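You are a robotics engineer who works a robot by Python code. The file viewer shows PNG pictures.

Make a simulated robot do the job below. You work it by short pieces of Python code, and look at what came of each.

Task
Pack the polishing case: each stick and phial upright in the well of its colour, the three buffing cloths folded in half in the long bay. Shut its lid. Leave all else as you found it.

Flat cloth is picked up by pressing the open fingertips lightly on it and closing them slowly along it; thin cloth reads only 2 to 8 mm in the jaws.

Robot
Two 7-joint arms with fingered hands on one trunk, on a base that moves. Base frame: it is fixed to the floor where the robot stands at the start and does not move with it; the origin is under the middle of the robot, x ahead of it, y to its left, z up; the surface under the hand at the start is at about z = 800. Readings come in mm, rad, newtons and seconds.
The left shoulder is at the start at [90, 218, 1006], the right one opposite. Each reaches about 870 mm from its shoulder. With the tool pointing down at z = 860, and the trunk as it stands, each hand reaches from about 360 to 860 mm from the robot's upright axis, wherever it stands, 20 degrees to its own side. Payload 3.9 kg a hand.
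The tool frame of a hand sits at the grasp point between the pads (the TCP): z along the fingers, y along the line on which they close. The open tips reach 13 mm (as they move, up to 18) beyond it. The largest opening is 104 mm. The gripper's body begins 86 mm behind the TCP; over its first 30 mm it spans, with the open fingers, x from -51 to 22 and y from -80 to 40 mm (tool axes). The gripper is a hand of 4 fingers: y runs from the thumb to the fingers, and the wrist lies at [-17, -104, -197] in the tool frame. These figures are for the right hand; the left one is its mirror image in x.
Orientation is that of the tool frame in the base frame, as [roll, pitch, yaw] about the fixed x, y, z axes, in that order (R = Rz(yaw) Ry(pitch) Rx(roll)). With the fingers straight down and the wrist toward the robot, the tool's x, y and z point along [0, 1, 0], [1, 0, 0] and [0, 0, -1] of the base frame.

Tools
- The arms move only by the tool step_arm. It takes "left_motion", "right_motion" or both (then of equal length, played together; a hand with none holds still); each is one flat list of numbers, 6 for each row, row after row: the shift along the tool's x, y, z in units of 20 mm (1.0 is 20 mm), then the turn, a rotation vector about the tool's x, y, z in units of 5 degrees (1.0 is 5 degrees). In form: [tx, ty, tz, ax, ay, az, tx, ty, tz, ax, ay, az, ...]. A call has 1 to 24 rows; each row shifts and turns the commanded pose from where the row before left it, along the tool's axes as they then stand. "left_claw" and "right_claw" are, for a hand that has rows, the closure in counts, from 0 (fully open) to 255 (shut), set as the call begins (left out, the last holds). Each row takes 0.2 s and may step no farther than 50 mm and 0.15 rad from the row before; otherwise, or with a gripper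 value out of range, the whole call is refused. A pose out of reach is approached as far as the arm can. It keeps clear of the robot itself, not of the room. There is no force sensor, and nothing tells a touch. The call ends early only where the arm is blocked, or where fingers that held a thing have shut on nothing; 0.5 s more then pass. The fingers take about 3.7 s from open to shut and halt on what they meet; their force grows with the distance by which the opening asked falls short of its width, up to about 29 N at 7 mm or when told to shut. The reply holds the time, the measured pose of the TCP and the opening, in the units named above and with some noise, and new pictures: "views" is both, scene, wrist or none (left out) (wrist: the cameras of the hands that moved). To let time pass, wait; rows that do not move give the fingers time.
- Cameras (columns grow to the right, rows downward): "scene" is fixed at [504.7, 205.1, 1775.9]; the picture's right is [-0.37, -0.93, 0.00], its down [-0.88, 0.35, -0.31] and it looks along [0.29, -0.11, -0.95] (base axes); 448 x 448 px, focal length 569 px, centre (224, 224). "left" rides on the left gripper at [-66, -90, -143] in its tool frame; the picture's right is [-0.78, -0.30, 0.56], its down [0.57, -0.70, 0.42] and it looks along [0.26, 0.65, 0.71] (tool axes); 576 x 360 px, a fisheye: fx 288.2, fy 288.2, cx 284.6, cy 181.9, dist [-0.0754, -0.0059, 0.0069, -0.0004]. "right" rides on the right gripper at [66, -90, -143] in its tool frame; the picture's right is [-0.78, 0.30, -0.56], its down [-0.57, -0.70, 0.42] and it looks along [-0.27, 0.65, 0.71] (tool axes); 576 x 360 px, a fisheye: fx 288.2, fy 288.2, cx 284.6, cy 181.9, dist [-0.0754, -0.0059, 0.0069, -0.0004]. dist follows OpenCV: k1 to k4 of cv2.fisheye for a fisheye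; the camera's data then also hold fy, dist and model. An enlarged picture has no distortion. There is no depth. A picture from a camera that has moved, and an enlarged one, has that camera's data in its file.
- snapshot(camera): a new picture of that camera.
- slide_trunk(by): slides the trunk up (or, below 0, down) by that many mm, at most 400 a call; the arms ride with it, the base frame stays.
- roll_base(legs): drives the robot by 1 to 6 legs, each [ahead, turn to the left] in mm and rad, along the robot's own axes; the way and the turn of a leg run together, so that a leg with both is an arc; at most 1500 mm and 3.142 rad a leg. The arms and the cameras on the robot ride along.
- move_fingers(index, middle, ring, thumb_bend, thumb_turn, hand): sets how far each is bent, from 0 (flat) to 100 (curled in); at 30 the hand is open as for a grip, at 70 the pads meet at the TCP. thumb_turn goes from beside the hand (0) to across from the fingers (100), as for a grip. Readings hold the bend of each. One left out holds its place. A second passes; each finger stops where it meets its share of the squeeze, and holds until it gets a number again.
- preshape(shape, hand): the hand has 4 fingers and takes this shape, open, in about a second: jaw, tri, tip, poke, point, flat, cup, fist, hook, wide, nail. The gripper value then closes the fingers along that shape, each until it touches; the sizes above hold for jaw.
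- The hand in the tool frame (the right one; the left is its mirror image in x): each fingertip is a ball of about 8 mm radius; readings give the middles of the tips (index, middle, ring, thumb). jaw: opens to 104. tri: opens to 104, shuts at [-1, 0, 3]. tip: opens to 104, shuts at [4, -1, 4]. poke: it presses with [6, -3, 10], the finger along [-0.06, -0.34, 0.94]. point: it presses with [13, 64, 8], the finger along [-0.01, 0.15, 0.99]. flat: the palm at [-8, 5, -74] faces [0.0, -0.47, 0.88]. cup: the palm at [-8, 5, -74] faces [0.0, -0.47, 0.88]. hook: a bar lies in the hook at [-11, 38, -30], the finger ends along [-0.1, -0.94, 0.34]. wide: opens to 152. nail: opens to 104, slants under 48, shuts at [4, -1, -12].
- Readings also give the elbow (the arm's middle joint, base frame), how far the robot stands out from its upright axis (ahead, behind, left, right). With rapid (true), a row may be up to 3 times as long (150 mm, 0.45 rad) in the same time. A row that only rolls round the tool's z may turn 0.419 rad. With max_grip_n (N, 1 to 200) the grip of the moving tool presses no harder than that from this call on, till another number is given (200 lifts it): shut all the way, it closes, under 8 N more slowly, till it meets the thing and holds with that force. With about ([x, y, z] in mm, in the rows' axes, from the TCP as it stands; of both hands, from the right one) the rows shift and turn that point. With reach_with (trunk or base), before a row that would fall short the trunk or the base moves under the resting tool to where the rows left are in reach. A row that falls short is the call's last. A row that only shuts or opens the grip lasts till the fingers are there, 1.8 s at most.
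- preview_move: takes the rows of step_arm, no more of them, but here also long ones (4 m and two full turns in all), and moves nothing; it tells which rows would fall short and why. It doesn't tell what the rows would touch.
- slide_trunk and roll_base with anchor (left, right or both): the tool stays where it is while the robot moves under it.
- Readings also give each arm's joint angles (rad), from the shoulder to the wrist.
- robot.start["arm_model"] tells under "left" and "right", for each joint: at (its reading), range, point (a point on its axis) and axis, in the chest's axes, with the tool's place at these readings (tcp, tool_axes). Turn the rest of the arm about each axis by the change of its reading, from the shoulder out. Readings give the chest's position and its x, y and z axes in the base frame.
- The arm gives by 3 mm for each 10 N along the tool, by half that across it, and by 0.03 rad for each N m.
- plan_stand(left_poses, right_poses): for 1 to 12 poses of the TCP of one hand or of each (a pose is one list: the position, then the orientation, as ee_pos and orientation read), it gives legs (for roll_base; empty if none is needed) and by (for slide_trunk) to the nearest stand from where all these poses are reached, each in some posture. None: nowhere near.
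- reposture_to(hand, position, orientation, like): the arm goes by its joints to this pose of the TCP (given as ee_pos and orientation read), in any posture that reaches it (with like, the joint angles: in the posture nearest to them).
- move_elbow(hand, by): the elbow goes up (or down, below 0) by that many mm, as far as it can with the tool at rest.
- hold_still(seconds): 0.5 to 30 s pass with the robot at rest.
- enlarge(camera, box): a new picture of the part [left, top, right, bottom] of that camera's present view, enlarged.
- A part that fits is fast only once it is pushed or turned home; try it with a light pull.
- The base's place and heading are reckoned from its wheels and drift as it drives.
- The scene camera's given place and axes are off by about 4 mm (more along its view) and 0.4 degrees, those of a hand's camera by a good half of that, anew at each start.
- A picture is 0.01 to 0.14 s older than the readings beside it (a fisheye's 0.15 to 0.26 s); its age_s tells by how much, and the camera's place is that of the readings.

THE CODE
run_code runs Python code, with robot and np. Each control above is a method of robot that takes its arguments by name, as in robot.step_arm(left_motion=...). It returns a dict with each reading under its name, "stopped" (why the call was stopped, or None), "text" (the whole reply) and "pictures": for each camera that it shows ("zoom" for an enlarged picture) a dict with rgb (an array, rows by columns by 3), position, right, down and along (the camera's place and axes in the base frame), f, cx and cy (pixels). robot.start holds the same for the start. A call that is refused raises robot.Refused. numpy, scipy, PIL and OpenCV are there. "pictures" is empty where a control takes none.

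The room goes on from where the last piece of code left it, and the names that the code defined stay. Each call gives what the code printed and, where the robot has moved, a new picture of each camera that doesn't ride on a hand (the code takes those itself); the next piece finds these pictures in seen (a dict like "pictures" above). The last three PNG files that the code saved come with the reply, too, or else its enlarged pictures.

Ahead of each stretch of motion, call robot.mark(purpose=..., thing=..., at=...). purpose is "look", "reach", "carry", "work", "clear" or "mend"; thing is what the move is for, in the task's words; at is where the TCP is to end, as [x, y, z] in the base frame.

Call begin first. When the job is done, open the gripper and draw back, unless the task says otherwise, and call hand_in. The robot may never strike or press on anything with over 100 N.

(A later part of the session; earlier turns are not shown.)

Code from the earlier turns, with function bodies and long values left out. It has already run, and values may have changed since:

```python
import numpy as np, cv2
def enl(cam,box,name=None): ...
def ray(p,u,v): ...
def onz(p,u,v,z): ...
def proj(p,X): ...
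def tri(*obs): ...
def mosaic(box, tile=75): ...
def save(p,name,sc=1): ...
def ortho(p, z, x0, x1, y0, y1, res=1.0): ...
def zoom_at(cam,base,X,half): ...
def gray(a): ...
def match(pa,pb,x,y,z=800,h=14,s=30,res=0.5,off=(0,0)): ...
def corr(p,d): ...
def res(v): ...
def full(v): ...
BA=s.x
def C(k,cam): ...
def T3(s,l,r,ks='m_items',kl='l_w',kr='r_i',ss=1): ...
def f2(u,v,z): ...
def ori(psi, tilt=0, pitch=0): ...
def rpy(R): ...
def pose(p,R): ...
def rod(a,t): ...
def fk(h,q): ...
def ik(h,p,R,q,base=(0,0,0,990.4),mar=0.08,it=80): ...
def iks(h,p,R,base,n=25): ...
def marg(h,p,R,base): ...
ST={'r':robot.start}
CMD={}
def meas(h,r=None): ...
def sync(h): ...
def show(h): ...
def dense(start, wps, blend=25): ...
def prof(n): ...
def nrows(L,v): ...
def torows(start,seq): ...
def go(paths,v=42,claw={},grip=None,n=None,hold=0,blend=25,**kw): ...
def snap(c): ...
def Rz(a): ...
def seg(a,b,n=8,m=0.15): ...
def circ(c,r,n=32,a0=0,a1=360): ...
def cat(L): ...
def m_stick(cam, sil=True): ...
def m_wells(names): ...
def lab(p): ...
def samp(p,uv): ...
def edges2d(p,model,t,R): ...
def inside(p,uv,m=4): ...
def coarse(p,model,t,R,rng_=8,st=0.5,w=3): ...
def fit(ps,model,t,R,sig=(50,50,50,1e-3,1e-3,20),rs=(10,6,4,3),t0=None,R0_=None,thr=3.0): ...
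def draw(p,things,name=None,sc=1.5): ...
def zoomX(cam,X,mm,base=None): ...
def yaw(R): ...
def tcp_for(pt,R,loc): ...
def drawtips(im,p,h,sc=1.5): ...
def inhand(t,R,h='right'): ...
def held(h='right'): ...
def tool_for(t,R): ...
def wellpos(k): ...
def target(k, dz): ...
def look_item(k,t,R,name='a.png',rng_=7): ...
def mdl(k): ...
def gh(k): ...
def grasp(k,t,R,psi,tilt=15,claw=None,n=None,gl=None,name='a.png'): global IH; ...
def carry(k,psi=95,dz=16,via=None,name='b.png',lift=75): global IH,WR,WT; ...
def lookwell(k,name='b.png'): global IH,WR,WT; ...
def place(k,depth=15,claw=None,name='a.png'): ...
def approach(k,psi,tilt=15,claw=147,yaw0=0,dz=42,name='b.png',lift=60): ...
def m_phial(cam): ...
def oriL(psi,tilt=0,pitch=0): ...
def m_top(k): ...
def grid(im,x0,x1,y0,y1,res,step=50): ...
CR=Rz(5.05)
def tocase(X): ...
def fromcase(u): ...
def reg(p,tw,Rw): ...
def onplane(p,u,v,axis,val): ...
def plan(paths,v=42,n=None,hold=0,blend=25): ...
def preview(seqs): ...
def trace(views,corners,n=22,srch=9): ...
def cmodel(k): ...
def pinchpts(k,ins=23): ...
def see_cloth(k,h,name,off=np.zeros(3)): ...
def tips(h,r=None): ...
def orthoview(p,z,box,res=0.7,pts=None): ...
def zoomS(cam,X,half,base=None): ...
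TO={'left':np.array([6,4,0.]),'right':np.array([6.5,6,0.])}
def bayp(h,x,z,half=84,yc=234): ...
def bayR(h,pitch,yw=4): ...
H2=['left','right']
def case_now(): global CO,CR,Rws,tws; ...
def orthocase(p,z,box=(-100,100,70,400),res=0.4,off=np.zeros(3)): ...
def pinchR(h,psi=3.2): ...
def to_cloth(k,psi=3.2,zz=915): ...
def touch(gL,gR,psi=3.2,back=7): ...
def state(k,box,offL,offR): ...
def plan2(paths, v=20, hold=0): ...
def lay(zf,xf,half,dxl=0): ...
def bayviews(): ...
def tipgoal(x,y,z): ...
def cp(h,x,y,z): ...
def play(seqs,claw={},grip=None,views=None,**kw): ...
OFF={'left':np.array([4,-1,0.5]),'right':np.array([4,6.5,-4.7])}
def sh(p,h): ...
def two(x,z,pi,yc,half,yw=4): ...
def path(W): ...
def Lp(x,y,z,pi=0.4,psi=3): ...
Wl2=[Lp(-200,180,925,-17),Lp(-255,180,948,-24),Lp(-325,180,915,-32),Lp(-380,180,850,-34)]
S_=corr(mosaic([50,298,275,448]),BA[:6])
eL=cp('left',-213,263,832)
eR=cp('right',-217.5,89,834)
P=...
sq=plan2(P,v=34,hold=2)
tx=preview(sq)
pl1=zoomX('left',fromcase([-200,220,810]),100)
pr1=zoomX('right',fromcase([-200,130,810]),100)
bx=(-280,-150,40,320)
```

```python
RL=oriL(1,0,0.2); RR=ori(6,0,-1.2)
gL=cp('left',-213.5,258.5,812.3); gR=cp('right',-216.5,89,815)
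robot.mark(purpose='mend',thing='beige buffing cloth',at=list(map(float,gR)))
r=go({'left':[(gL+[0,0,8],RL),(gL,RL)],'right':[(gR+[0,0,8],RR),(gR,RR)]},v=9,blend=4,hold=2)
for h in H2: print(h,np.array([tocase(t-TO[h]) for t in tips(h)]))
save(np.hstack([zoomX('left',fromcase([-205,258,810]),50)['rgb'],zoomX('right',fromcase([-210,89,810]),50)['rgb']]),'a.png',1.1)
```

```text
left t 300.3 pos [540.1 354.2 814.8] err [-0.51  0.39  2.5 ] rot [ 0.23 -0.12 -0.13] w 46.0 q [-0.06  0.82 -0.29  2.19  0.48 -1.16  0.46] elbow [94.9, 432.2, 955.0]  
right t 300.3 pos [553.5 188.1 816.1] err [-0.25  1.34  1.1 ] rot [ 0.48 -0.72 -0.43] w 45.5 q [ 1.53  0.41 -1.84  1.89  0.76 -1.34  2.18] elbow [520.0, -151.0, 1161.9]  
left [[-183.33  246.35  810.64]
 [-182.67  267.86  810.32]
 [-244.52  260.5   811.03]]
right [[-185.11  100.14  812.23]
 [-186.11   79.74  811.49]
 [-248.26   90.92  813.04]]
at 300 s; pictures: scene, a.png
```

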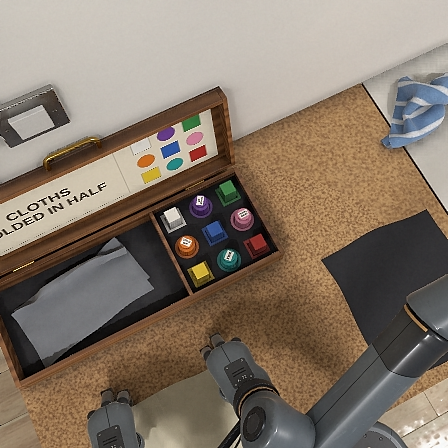

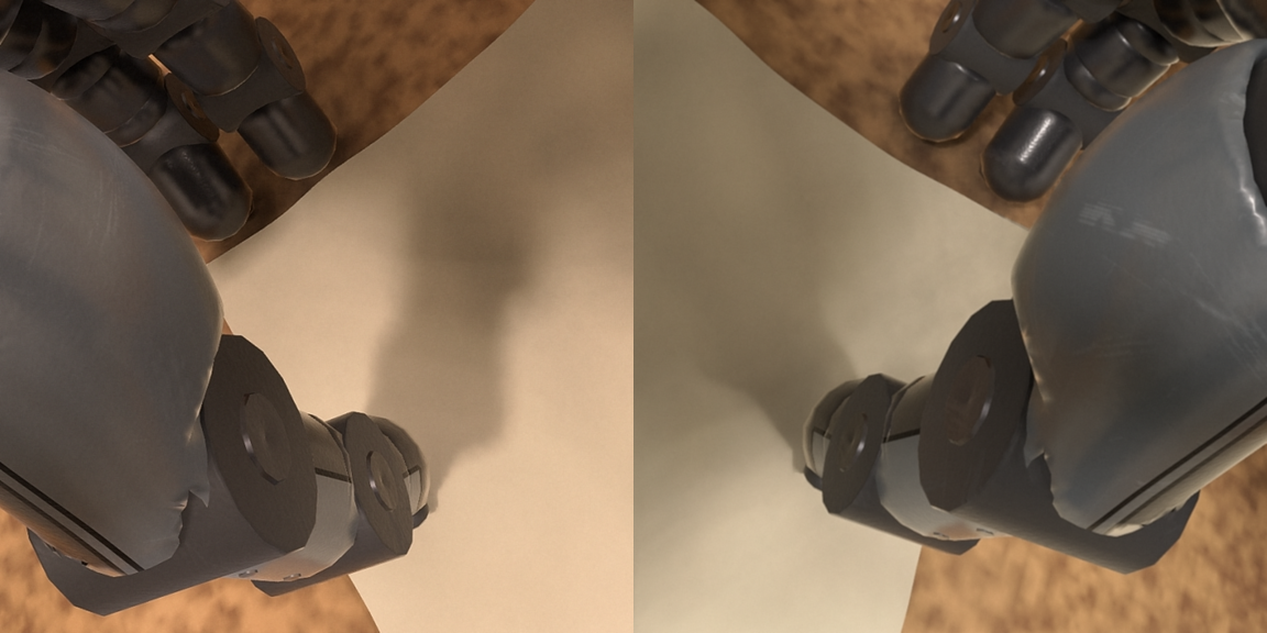

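```python
r=play({h:[CMD[h]]*2 for h in H2},claw={h:255 for h in H2})
robot.mark(purpose='mend',thing='beige buffing cloth',at=list(map(float,cp('right',-220,91,865))))
try:
    r=go({'left':[(cp('left',-219,257,865),RL)],'right':[(cp('right',-220,91,866),RR)]},v=14,hold=2)
except RuntimeError as e: print(e)
save(np.hstack([zoomX('right',fromcase([-215,258,855]),55)['rgb'],zoomX('left',fromcase([-215,89,855]),55)['rgb']]),'a.png',1.1)
save(np.hstack([snap('left')['rgb'],snap('right')['rgb']]),'c.png',1.3)
```

```text
left t 303.4 pos [539.  353.8 815.2] err [-1.61 -0.01  2.9 ] rot [ 0.12 -0.12 -0.13] w 0.0 q [-0.06  0.82 -0.29  2.19  0.49 -1.16  0.46] elbow [94.9, 432.2, 955.0]  
right t 303.4 pos [552.4 188.5 815.8] err [-1.35  1.74  0.8 ] rot [ 0.45 -0.49 -0.32] w 0.0 q [ 1.53  0.41 -1.84  1.89  0.76 -1.33  2.17] elbow [520.0, -151.0, 1161.0]  
left t 305.2 pos [534.6 352.3 865.1] err [-0.67  0.49  0.1 ] rot [ 0.11 -0.   -0.13] w 0.0 q [-0.03  0.87 -0.21  2.3   0.58 -1.29  0.49] elbow [102.1, 443.8, 963.0]  
right t 305.2 pos [549.7 189.9 864.1] err [-0.38  1.47 -1.9 ] rot [ 0.32 -0.28 -0.32] w 0.0 q [ 1.62  0.47 -1.76  1.98  0.87 -1.39  2.14] elbow [521.0, -158.0, 1189.0]
at 305 s; pictures: scene, a.png, c.png
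```

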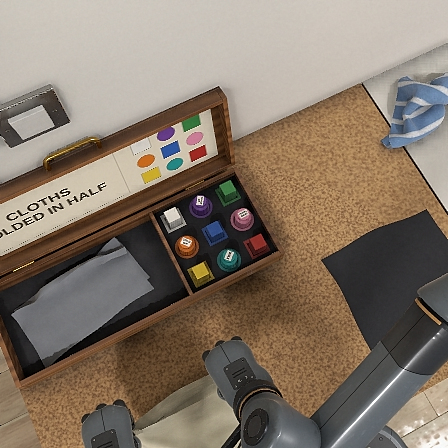

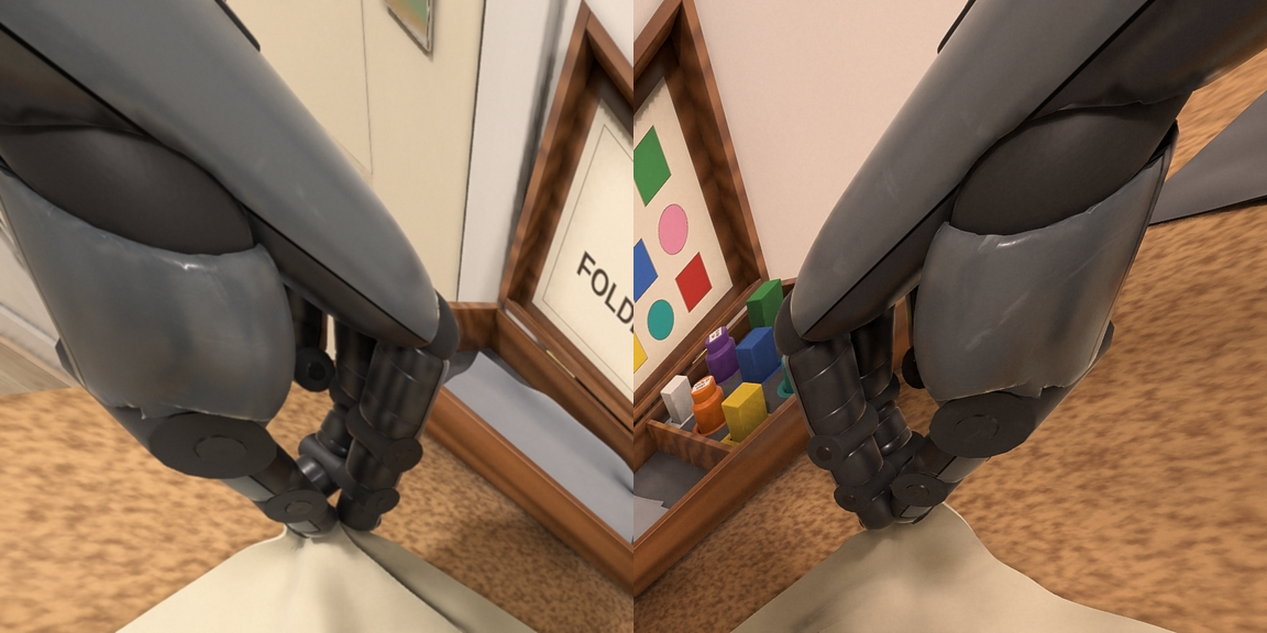

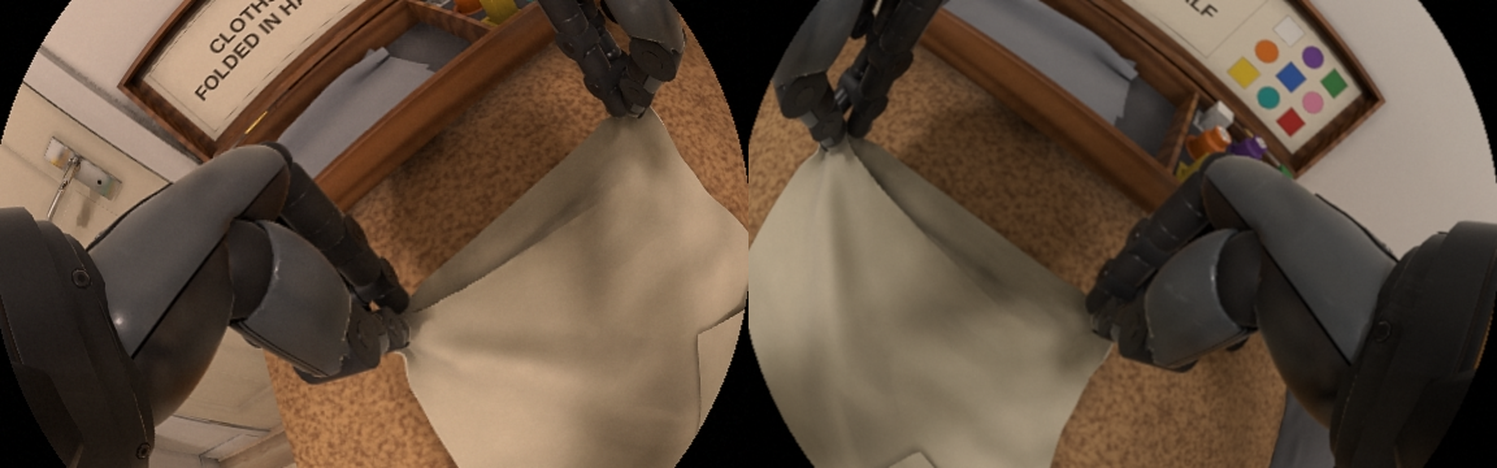

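```python
save(np.hstack([zoomS('right',cp('left',-219,257,858),25)['rgb'],zoomS('left',cp('right',-220,91,858),25)['rgb']]),'a.png',1.1)
save(np.hstack([zoomS('left',cp('left',-219,257,858),40)['rgb'],zoomS('right',cp('right',-220,91,858),40)['rgb']]),'b.png',1.1)
save(mosaic([75,335,225,448]),'c.png',1.2)
for h in H2: print(ST['r'][h+'_fingertips'],ST['r'][h+'_bend'])
```

```text
[[-7.7, 0.9, 2.8], [10.4, -6.4, 0.8], [30.5, -4.8, -64.8], [0.3, -14.3, 1.4]] [71.0, 74.0, 100.0, 65.0, 100.0]
[[6.6, 2.7, 4.3], [-10.7, 0.7, 4.0], [-30.6, -3.4, -64.8], [0.8, -3.9, 0.6]] [71.0, 72.0, 100.0, 72.0, 100.0]
at 305 s; pictures: a.png, b.png, c.png
```

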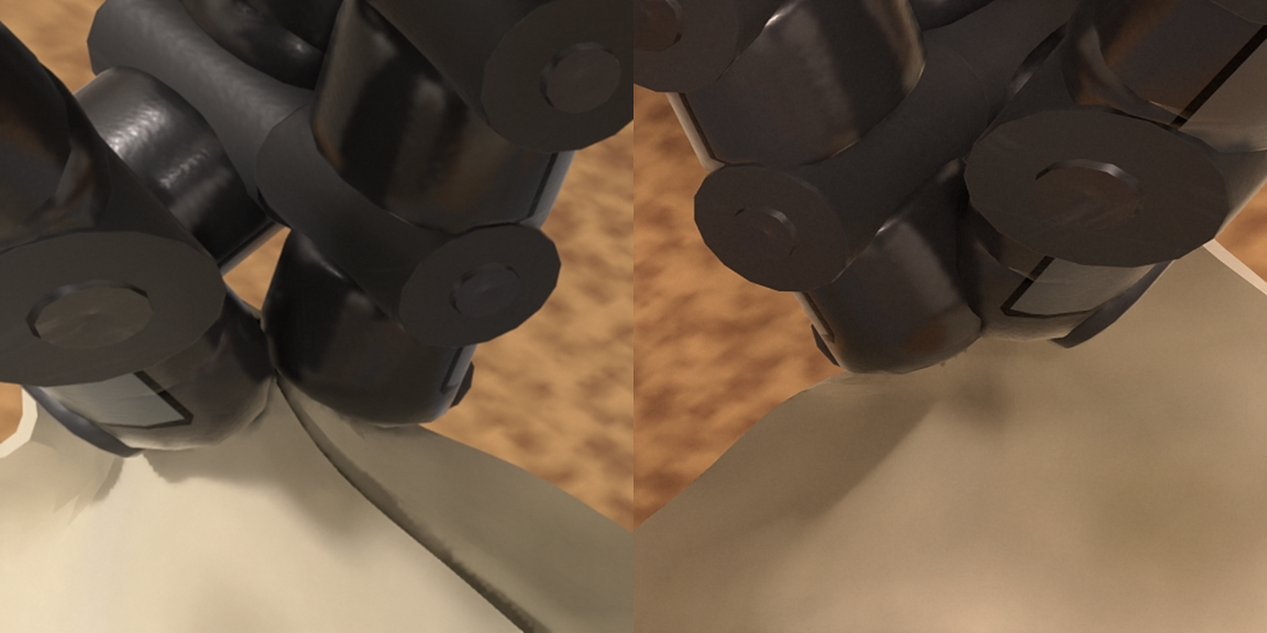

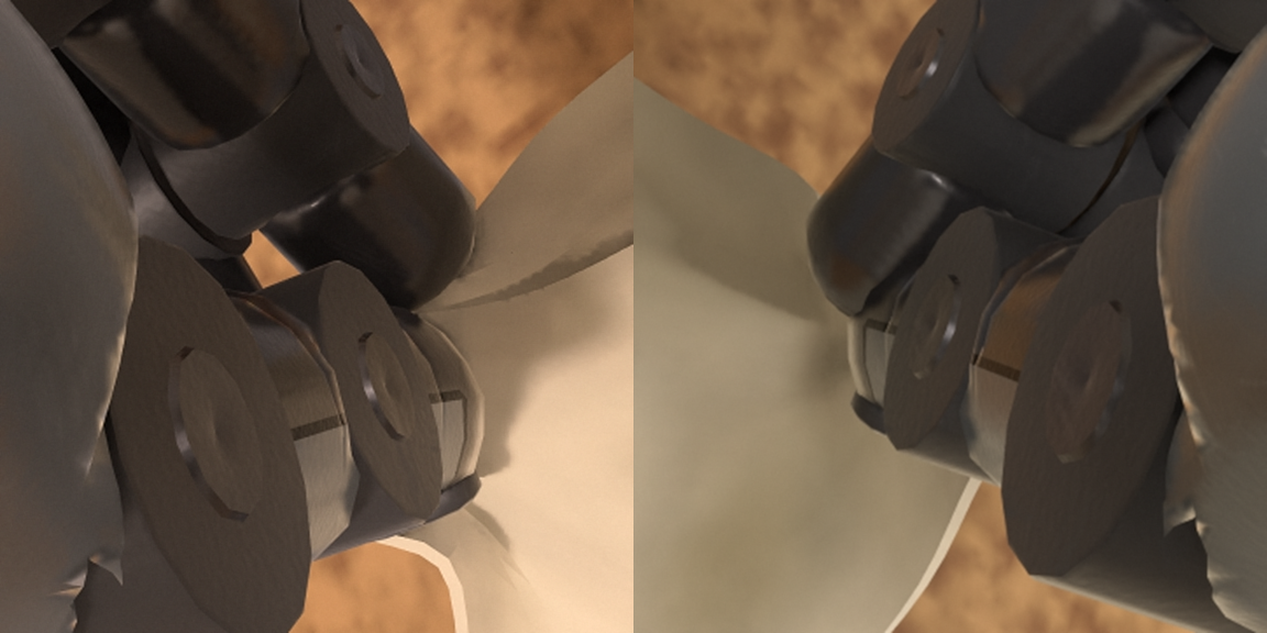

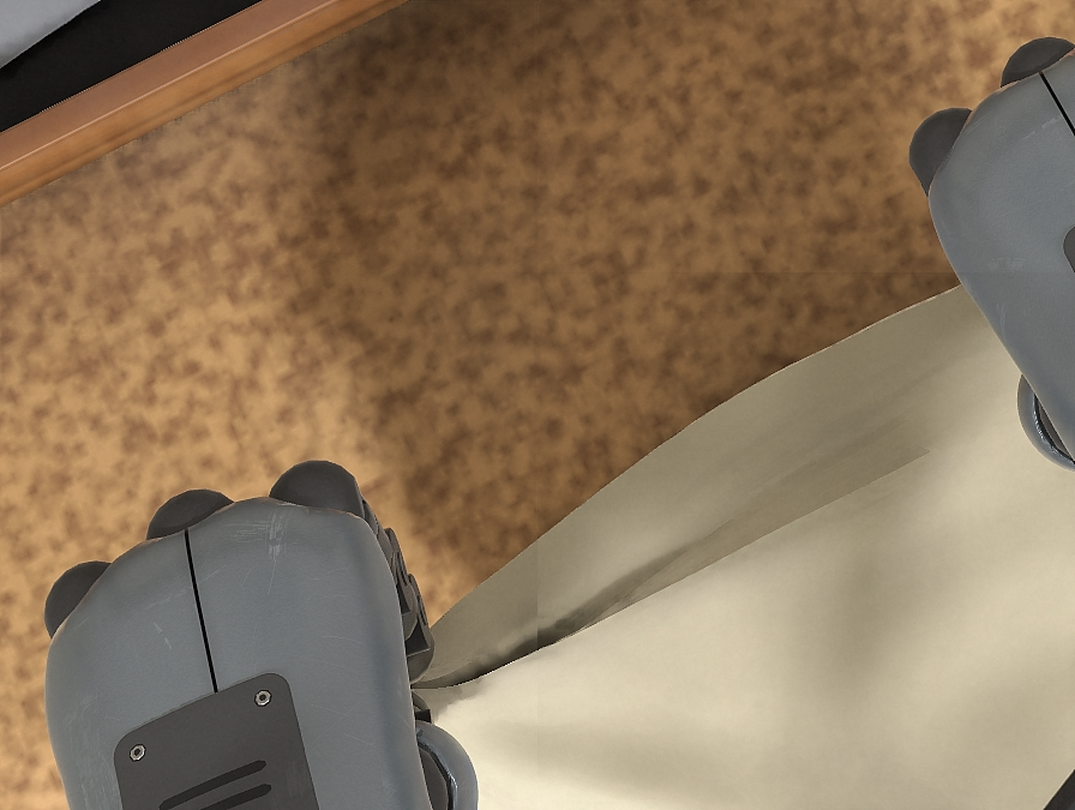

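```python
def two(x,z,pi,yc,half,yw=3,tl=0): return {'left':(cp('left',x,yc+half,z),oriL(5-yw,tl,pi)),'right':(cp('right',x,yc-half,z),ori(5+yw,tl,pi))}
def ulift(p=(-8,-10,0,10)): return [two(-190,975,p[0],186,82.5),two(-130,1068,p[1],212,82.5),two(-40,1092,p[2],234,82.5),two(52,1078,p[3],238,82.5)]
ULAY=[two(50,1048,10,238,82.5),two(-66,932,8,238,82.5),two(-15,885,14,238,82.5),two(32,848,20,238,82.5)]
for p in [(-8,-10,0,10),(-15,-20,-8,8),(0,0,5,12)]:
    sq=plan2(path(ulift(p)+ULAY),v=45); print(p,len(sq['left']),[l[:260] for l in preview(sq).split('\n') if 'fingertips' not in l])
```

```text
(-8, -10, 0, 10) 19 ['every row is in reach']
(-15, -20, -8, 8) 19 ['every row is in reach']
(0, 0, 5, 12) 19 ['every row is in reach']
at 305 s; pictures: scene
```

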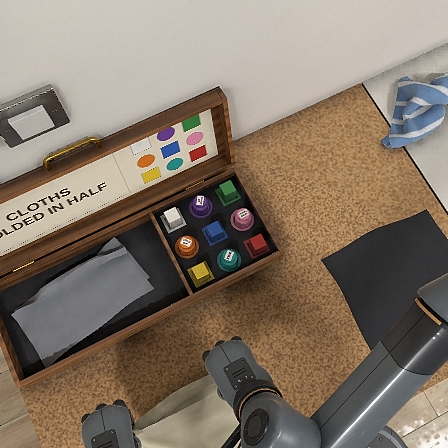

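```python
W=ulift((-4,-4,3,10))
robot.mark(purpose='carry',thing='beige buffing cloth',at=list(map(float,W[-1]['right'][0])))
sq=plan2(path(W),v=24,hold=3); print(len(sq['left']))
try: r=play(sq)
except RuntimeError as e: print(e)
save(np.hstack([snap('left')['rgb'],snap('right')['rgb']]),'c.png',1.4)
save(mosaic([0,150,225,375]),'a.png',0.7)
```

```text
23
left t 310.0 pos [ 799.2  439.4 1076.7] err [-0.06 -0.63 -1.3 ] rot [ 0.22  0.35 -0.21] w 0.0 q [ 1.03  0.76 -0.37  1.27  0.85 -1.27  0.19] elbow [349.0, 421.1, 1096.0]  
right t 310.0 pos [ 814.1  277.9 1076.5] err [-0.88  0.17 -1.5 ] rot [ 0.17 -0.38  0.03] w 0.0 q [ 1.83  0.12 -1.56  0.75  1.17 -1.11  1.24] elbow [476.2, -46.0, 1226.0]
at 311 s; pictures: scene, c.png, a.png
```

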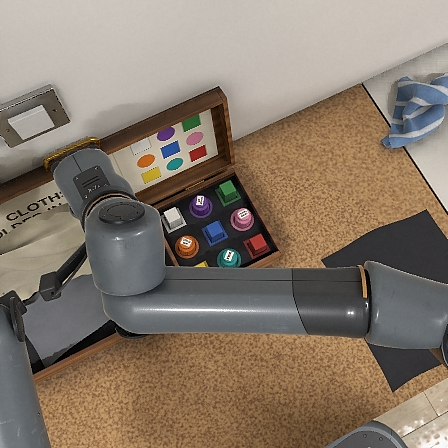

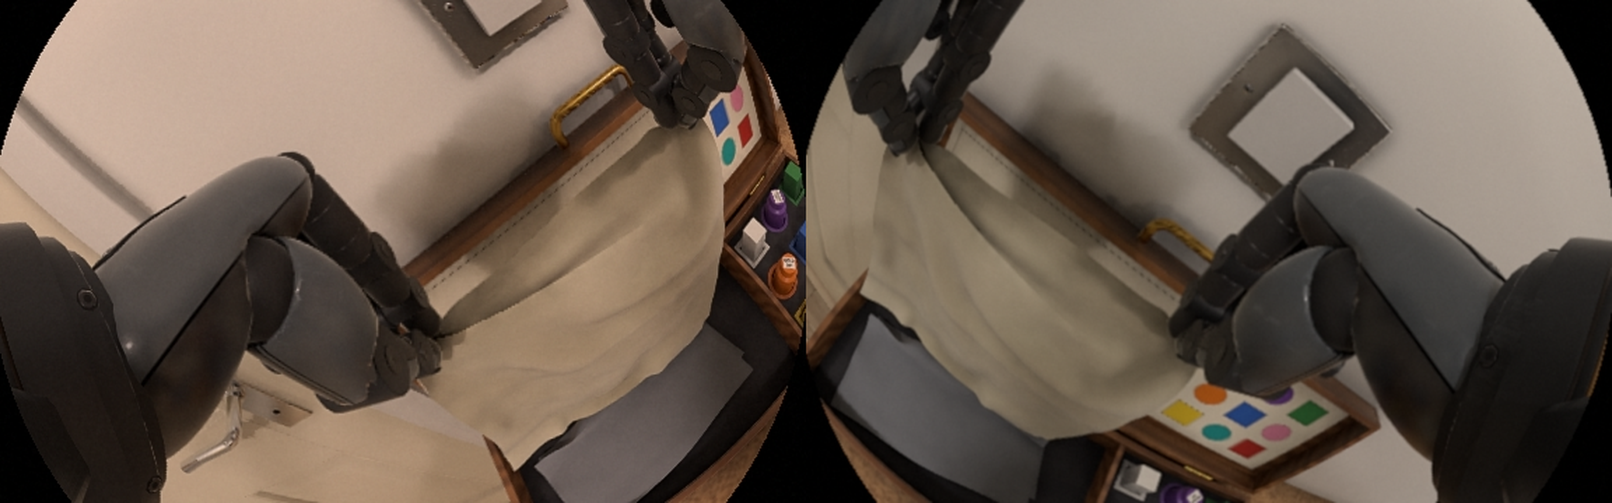

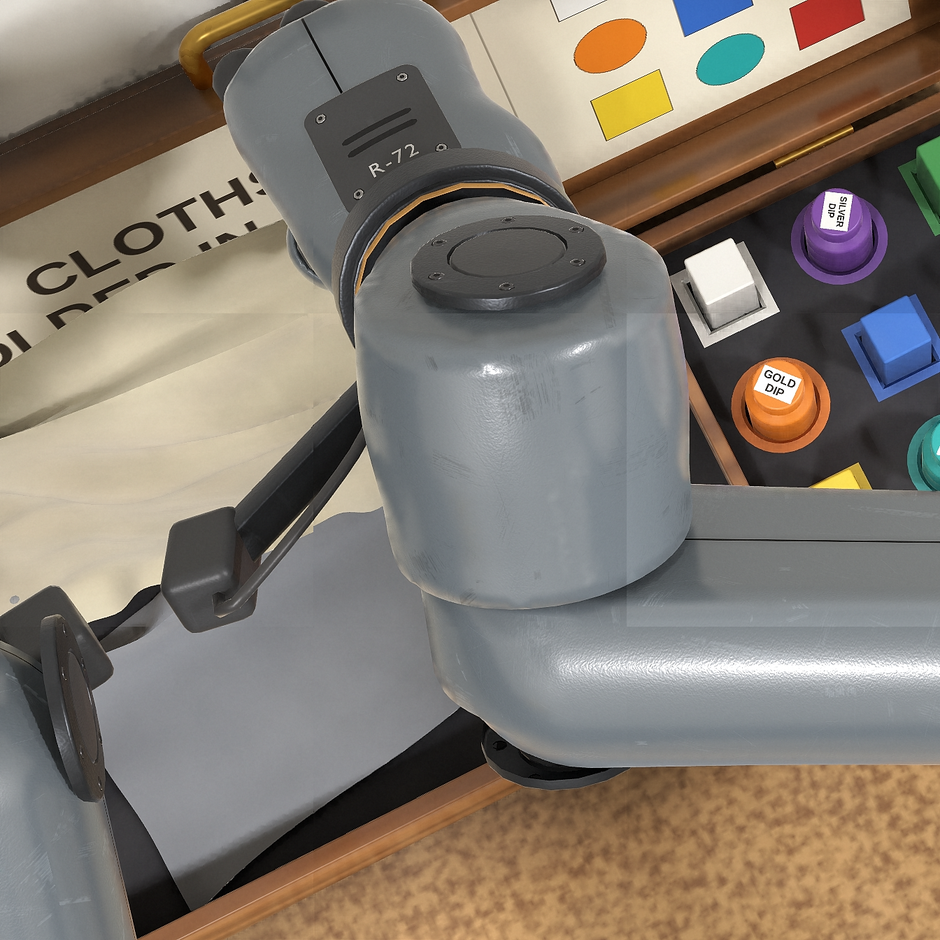

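```python
Xc=cp('left',40,238,850)
pl=zoomS('left',Xc,110); pr=zoomS('right',Xc,110)
save(pl,'a.png',1.6); save(pr,'b.png',1.6)
for h in H2: print(h,np.array([tocase(t-TO[h]) for t in tips(h)]))
```

```text
left [[  53.66  312.77 1073.19]
 [  46.35  330.64 1074.88]
 [  39.7   320.64 1072.7 ]]
right [[  54.25  162.51 1072.77]
 [  53.06  145.13 1072.67]
 [  47.38  156.37 1075.21]]
at 312 s; pictures: a.png, b.png
```

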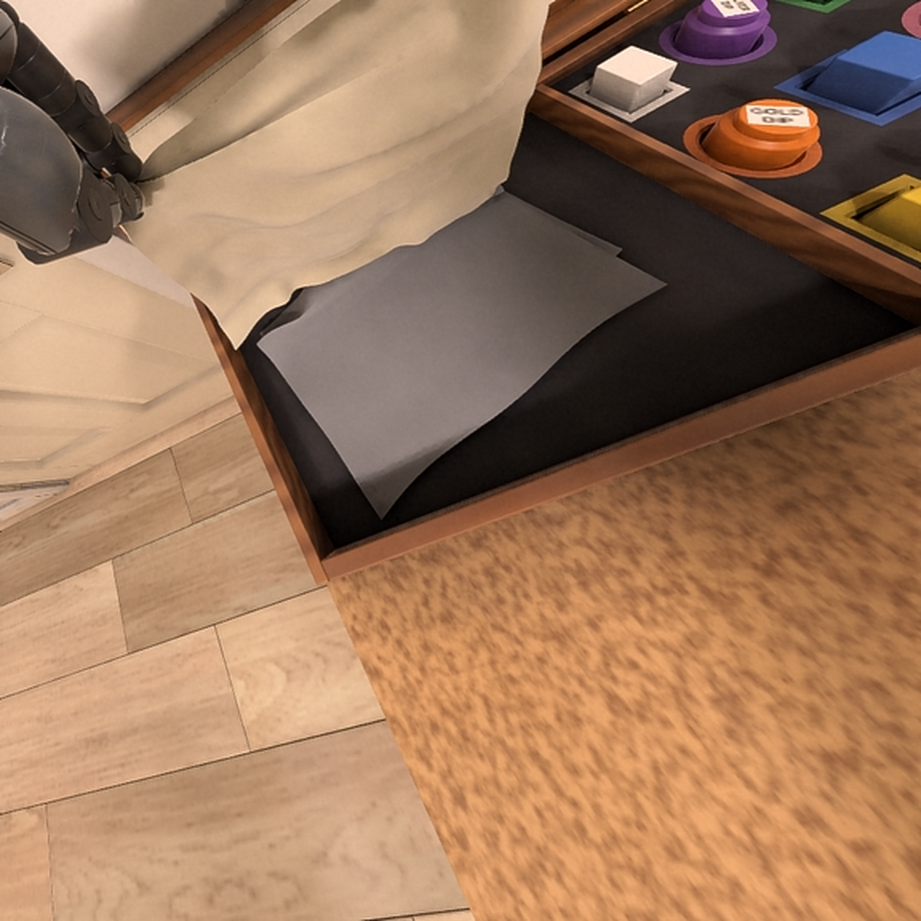

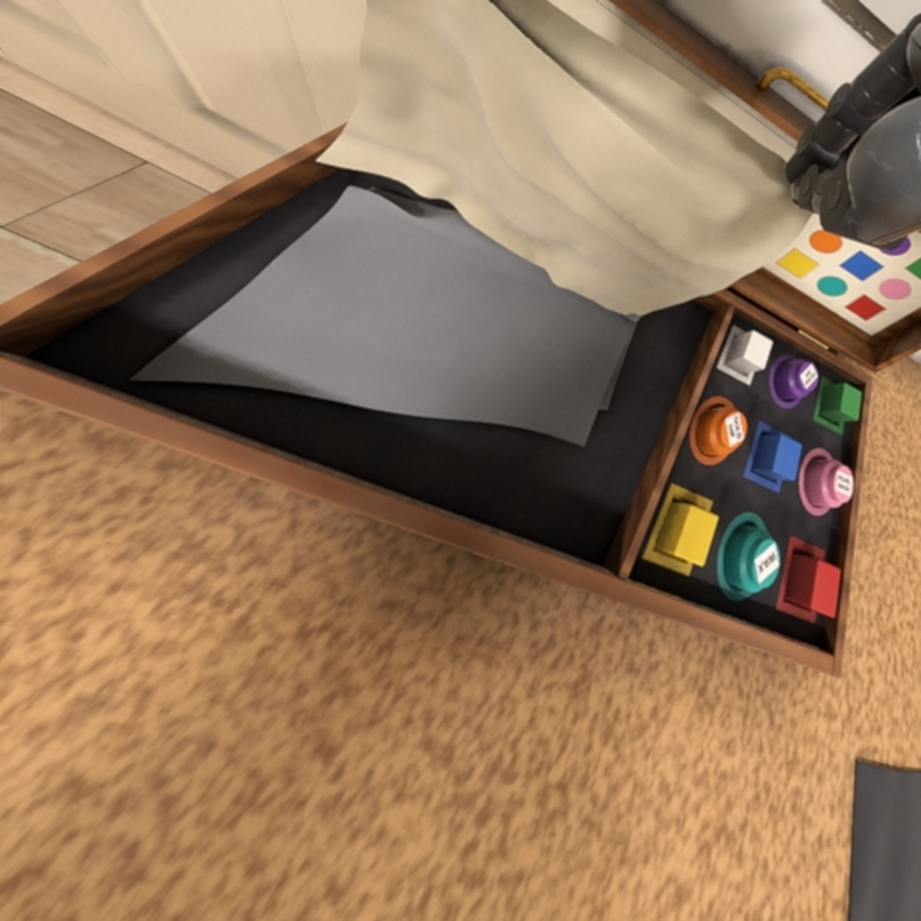

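```python
def T2(a,b,s=1.6):
    X,e=tri((sh(pl,'left'),a[0]/s,a[1]/s),(sh(pr,'right'),b[0]/s,b[1]/s)); return np.round(tocase(X),1),e
print(T2((235,349),(316,160))); print(T2((507,181),(632,316))); print(T2((295,290),(447,202))); print(T2((422,245),(557,286)))
print('grey',T2((382,518),(133,379)),T2((666,285),(585,445)),T2((623,249),(607,410)),T2((258,341),(348,186)))
```

```text
(array([ 13.3, 350.8, 920.1]), [0.8, 0.8])
(array([ 16.8, 171.1, 928.5]), [1.3, 1.3])
(array([ 32.3, 300.7, 896.3]), [1.0, 1.0])
(array([ 25.2, 217.6, 877. ]), [0.3, 0.3])
grey (array([-71.8, 332.9, 866.5]), [1.1, 1.1]) (array([-36.1, 143.1, 855.9]), [0.3, 0.3]) (array([-17.9, 143.1, 863.7]), [0.7, 0.7]) (array([ 16.1, 340.2, 898.2]), [1.5, 1.5])
at 312 s; pictures: none, as the robot has not moved
```

```python
def onx(p,h,uv,x,s=1.6):
    o,d=ray(sh(p,h),uv[0]/s,uv[1]/s); o=tocase(o); d=CR.T@d; return np.round(o+d*(x-o[0])/d[0],1)
def onzc(p,h,uv,z,s=1.6):
    o,d=ray(sh(p,h),uv[0]/s,uv[1]/s); o=tocase(o); d=CR.T@d; return np.round(o+d*(z-o[2])/d[2],1)
for x in [35,45,55]:
    print(x,[onx(pl,'left',u,x) for u in [(235,349),(295,290),(422,245),(507,181)]]); print('  ',[onx(pr,'right',u,x) for u in [(316,160),(447,202),(557,286),(632,316)]])
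print([onzc(pl,'left',u,823) for u in [(382,518),(666,285),(623,249),(258,341)]]); print([onzc(pr,'right',u,823) for u in [(133,379),(585,445),(607,410),(348,186)]])
```

```text
35 [array([ 35. , 374.2, 842.9]), array([ 35. , 301.4, 891. ]), array([ 35. , 212.5, 841.9]), array([ 35. , 151.1, 870.7])]
   [array([ 35. , 390.7, 835.5]), array([ 35. , 304. , 883.9]), array([ 35. , 217.9, 839.6]), array([ 35. , 160.2, 860.2])]
45 [array([ 45. , 385.3, 805.8]), array([ 45. , 305.1, 858.9]), array([ 45. , 207. , 804.7]), array([ 45. , 139.4, 836.5])]
   [array([ 45. , 408.4, 798. ]), array([ 45. , 313. , 851.4]), array([ 45. , 218.2, 802.6]), array([ 45. , 154.7, 825.2])]
55 [array([ 55. , 396.5, 768.8]), array([ 55. , 308.8, 826.8]), array([ 55. , 201.6, 767.5]), array([ 55. , 127.6, 802.3])]
   [array([ 55. , 426.2, 760.5]), array([ 55. , 322. , 818.8]), array([ 55. , 218.5, 765.5]), array([ 55. , 149.1, 790.2])]
[array([-71.8, 341.7, 823. ]), array([-33.2, 131.5, 823. ]), array([-11.8, 128.4, 823. ]), array([ 37.4, 358.8, 823. ])]
[array([-74.1, 348. , 823. ]), array([-33.8, 136.4, 823. ]), array([-13.1, 134.6, 823. ]), array([ 33.8, 370.4, 823. ])]
at 312 s; pictures: none, as the robot has not moved
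```

```python
def twod(x,z,pi,yc,half,dx=0,dz=0,yw=3): return {'left':(cp('left',x+dx,yc+half,z+dz),oriL(5-yw,0,pi)),'right':(cp('right',x,yc-half,z),ori(5+yw,0,pi))}
W=[twod(78,1076,12,236,82,2,-15)]
robot.mark(purpose='carry',thing='beige buffing cloth',at=list(map(float,W[-1]['right'][0])))
sq=plan2(path(W),v=12,hold=3); tx=preview(sq); print(tx[:100]); assert 'every row' in tx
try: r=play(sq)
except RuntimeError as e: print(e)
Xc=cp('left',55,238,850)
pl=zoomS('left',Xc,90); pr=zoomS('right',Xc,90)
save(pl,'a.png',1.6); save(pr,'b.png',1.6)
```

```text
every row is in reach
left fingertips at the last pose, as now bent (base frame): [[829.0, 433.0, 10
left t 313.9 pos [ 827.5  439.9 1059.5] err [ 0.12 -0.22 -1.5 ] rot [-0.    0.11 -0.21] w 0.0 q [ 1.07  0.71 -0.4   1.14  0.83 -1.16  0.15] elbow [361.9, 406.0, 1096.9]  
right t 313.9 pos [ 839.4  277.3 1074.1] err [-1.61 -1.34 -1.9 ] rot [ 0.14 -0.16 -0.02] w 0.0 q [ 1.9  -0.07 -1.89  0.41  1.57 -0.95  1.1 ] elbow [447.1, -5.2, 1215.9]
at 314 s; pictures: scene, a.png, b.png
```

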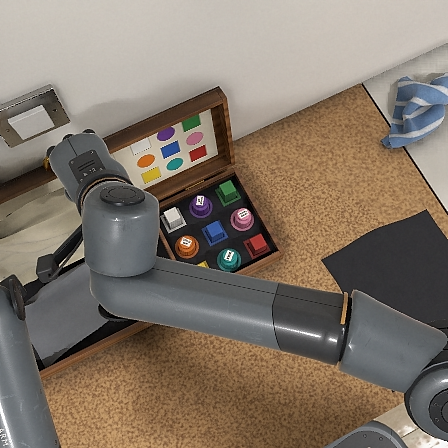

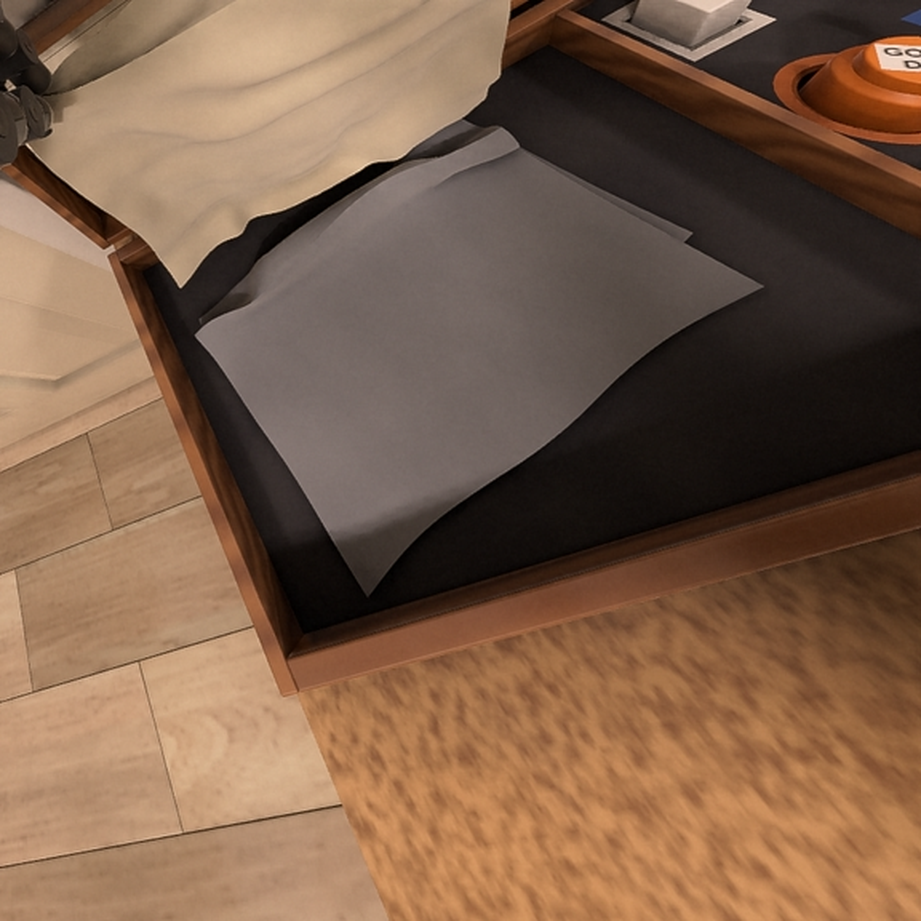

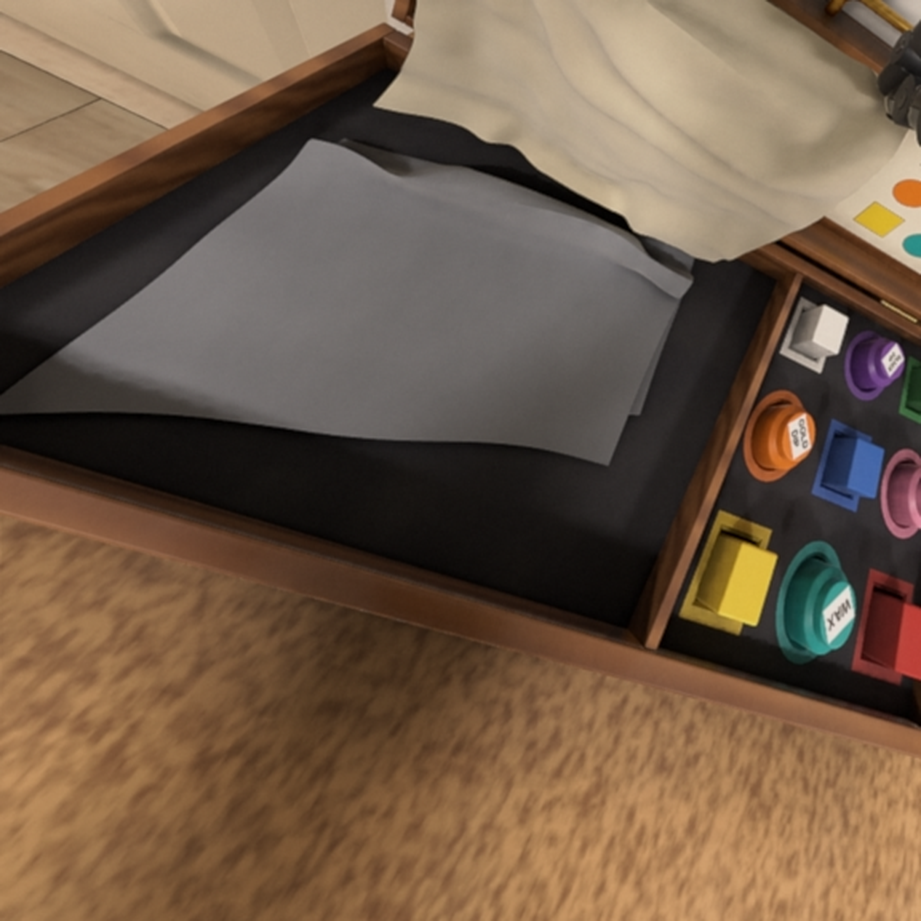

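```python
for z in [840,850,860]:
    print(z,[onzc(pl,'left',u,z) for u in [(180,288),(255,220),(400,160),(487,97),(500,75)]]); print('   ',[onzc(pr,'right',u,z) for u in [(374,105),(512,146),(632,228),(715,261)]])
print([onzc(pl,'left',u,823) for u in [(369,597),(764,287),(195,333)]]); print([onzc(pr,'right',u,823) for u in [(609,464),(311,140)]])
```

```text
840 [array([ 57.2, 351.8, 840. ]), array([ 70.2, 285. , 840. ]), array([ 60.8, 194.3, 840. ]), array([ 67.3, 135.2, 840. ]), array([ 73.7, 120.4, 840. ])]
    [array([ 55.4, 361.3, 840. ]), array([ 69.6, 294.2, 840. ]), array([ 60.9, 203.8, 840. ]), array([ 66.4, 143.9, 840. ])]
850 [array([ 54.4, 349.2, 850. ]), array([ 67. , 284.3, 850. ]), array([ 57.9, 196.3, 850. ]), array([ 64.2, 138.9, 850. ]), array([ 70.4, 124.6, 850. ])]
    [array([ 52.7, 357.1, 850. ]), array([ 66.5, 291.9, 850. ]), array([ 58., 204., 850.]), array([ 63.4, 145.8, 850. ])]
860 [array([ 51.6, 346.7, 860. ]), array([ 63.8, 283.7, 860. ]), array([ 55. , 198.4, 860. ]), array([ 61.1, 142.7, 860. ]), array([ 67.1, 128.8, 860. ])]
    [array([ 50., 353., 860.]), array([ 63.3, 289.6, 860. ]), array([ 55.1, 204.2, 860. ]), array([ 60.4, 147.7, 860. ])]
[array([-72. , 342.2, 823. ]), array([-33.2, 131.6, 823. ]), array([ 36.6, 360.8, 823. ])]
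[array([-33.6, 136.9, 823. ]), array([ 33.2, 370.1, 823. ])]
at 314 s; pictures: none, as the robot has not moved
```

```python
W=[twod(66,1048,12,236,82,2,-15),twod(-52,930,10,236,82,0,-15)]
robot.mark(purpose='work',thing='beige buffing cloth',at=list(map(float,W[-1]['right'][0])))
sq=plan2(path(W),v=18,hold=2); tx=preview(sq); print(len(sq['left']),tx[:100]); assert 'every row' in tx
try: r=play(sq)
except RuntimeError as e: print(e)
save(np.hstack([snap('left')['rgb'],snap('right')['rgb']]),'c.png',1.4)
S_=corr(mosaic([0,215,225,440]),BA[:6]); save(orthocase(S_,826),'a.png',1.2)
```

```text
16 every row is in reach
left fingertips at the last pose, as now bent (base frame): [[698.0, 421.0, 91
left t 317.4 pos [695.8 428.2 913.5] err [-0.14  0.25 -1.5 ] rot [-0.12  0.11 -0.04] w 0.0 q [ 0.43  0.84 -0.29  1.76  0.7  -1.09  0.34] elbow [221.1, 450.0, 991.8]  
right t 317.4 pos [711.4 267.6 928.3] err [-0.16  0.95 -1.7 ] rot [ 0.   -0.   -0.08] w 0.0 q [ 1.94  0.23 -2.02  1.4   1.12 -0.97  1.95] elbow [483.0, -71.1, 1257.0]
at 317 s; pictures: scene, c.png, a.png
```

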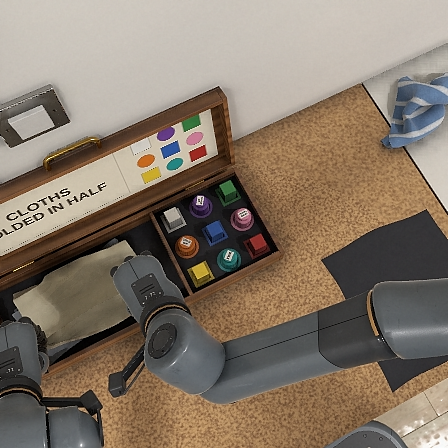

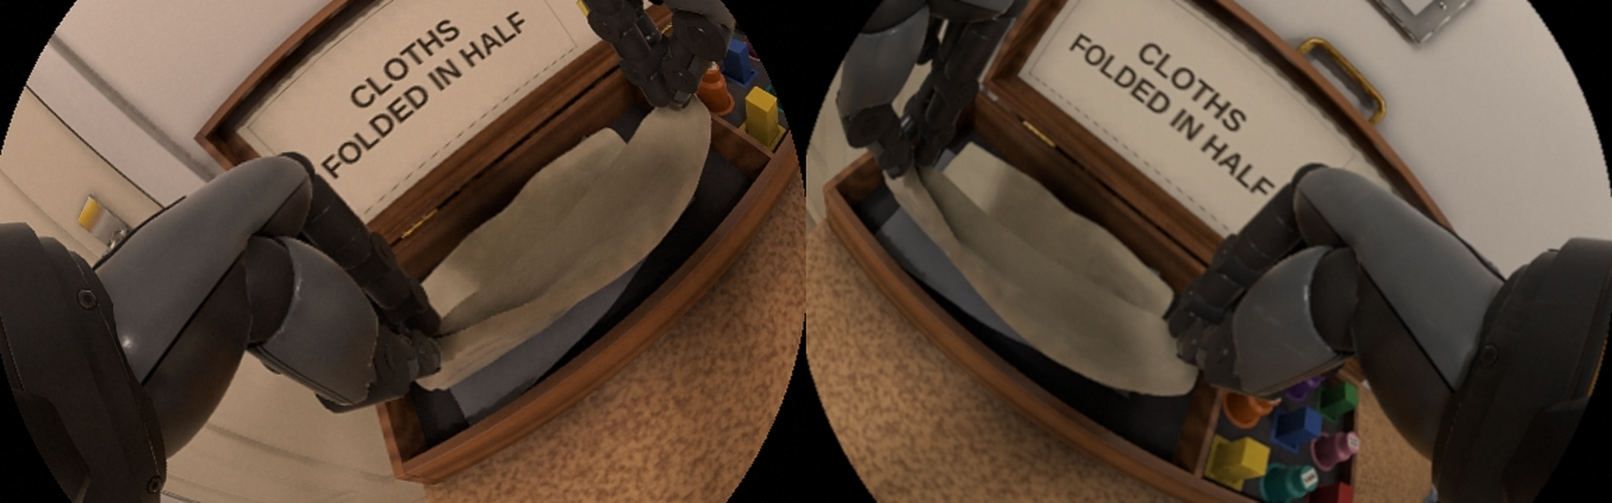

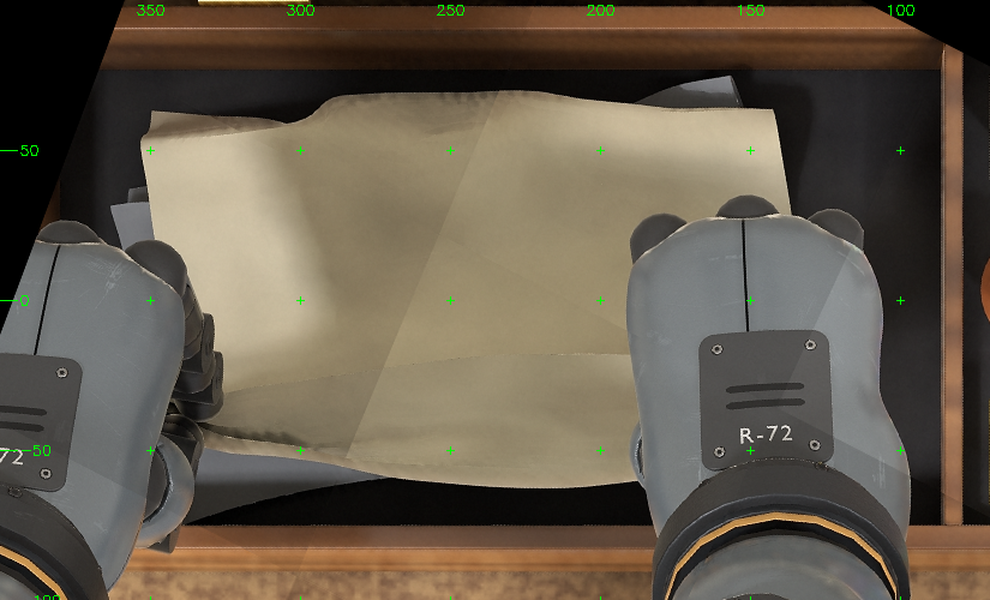

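```python
save(zoomS('right',cp('right',45,345,822),35),'a.png',1.3)
save(enl('scene',[0,270,50,320]),'b.png',1.6)
save(zoomS('left',cp('left',45,160,825),45),'c.png',1.3)
```

```text
at 317 s; pictures: a.png, b.png, c.png
```

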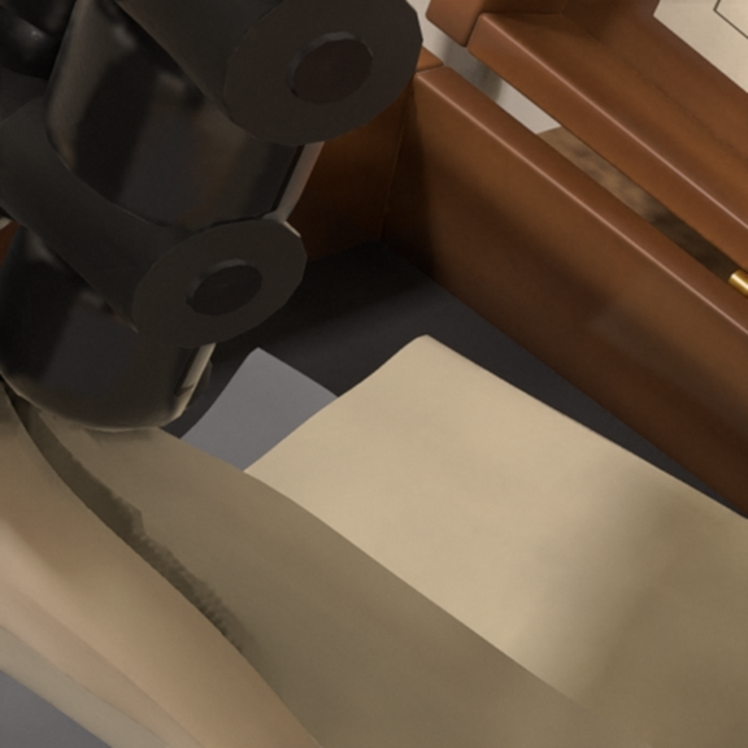

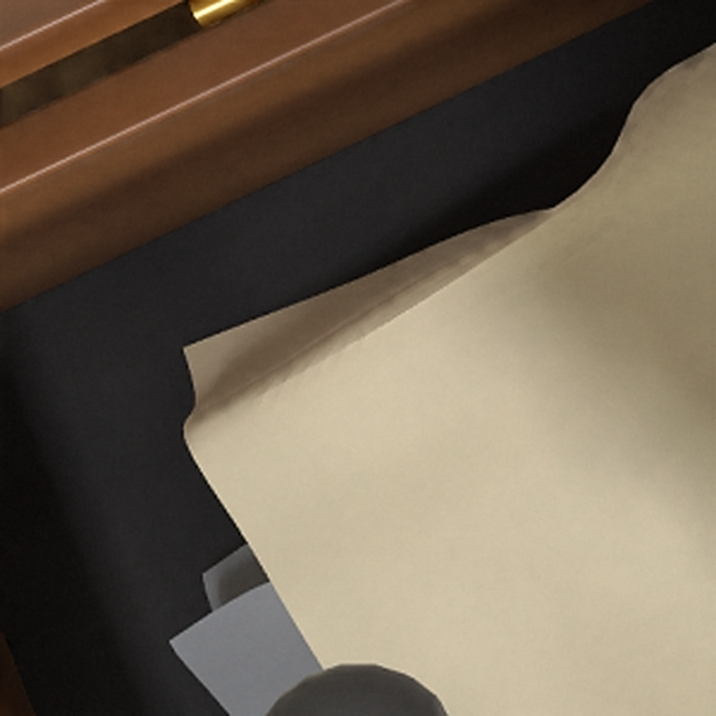

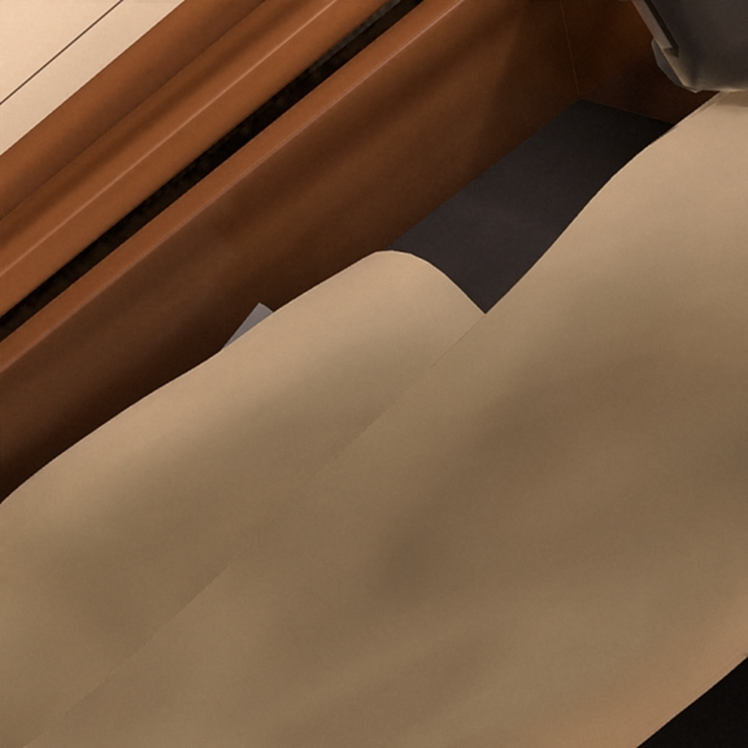

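```python
W=[twod(-5,903,15,240,82,-5,-9),twod(42,864,20,243,82,-8,-3)]
robot.mark(purpose='work',thing='beige buffing cloth',at=list(map(float,W[-1]['right'][0])))
sq=plan2(path(W),v=18,hold=2); tx=preview(sq); print(len(sq['left']),tx[:100]); assert 'every row' in tx
try: r=play(sq)
except RuntimeError as e: print(e)
bayviews()
```

```text
11 every row is in reach
left fingertips at the last pose, as now bent (base frame): [[783.0, 436.0, 85
left t 319.8 pos [780.9 443.  859.4] err [-0.03  0.15 -1.6 ] rot [-0.    0.03 -0.1 ] w 0.0 q [ 0.55  0.67 -0.38  1.37  0.6  -0.71  0.23] elbow [268.0, 413.0, 977.2]  
right t 319.8 pos [804.4 283.3 862.8] err [-0.11  1.01 -1.2 ] rot [ 0.03 -0.2  -0.2 ] w 0.0 q [ 1.6  -0.03 -2.08  0.78  0.88 -0.84  1.88] elbow [470.8, -37.1, 1137.0]  
Traceback (most recent call last):
  File "code84", line 10, in bayviews
    pl1=zoomX('left',fromcase([-10,220,815]),130); pr1=zoomX('right',fromcase([-10,250,815]),130)
  File "code19", line 85, in zoomX
    return zoom_at(cam,base,X,int(max(mm/d*base['f'],37 if cam=='scene' else 45)))
  File "code8", line 7, in zoom_at
    return enl(cam,[l,t,l+2*half,t+2*half])
  File "code2", line 5, in enl
    r=robot.enlarge(camera=cam,box=box)
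Refused: -56 is not a number from 0 to 360
at 320 s; pictures: scene
```

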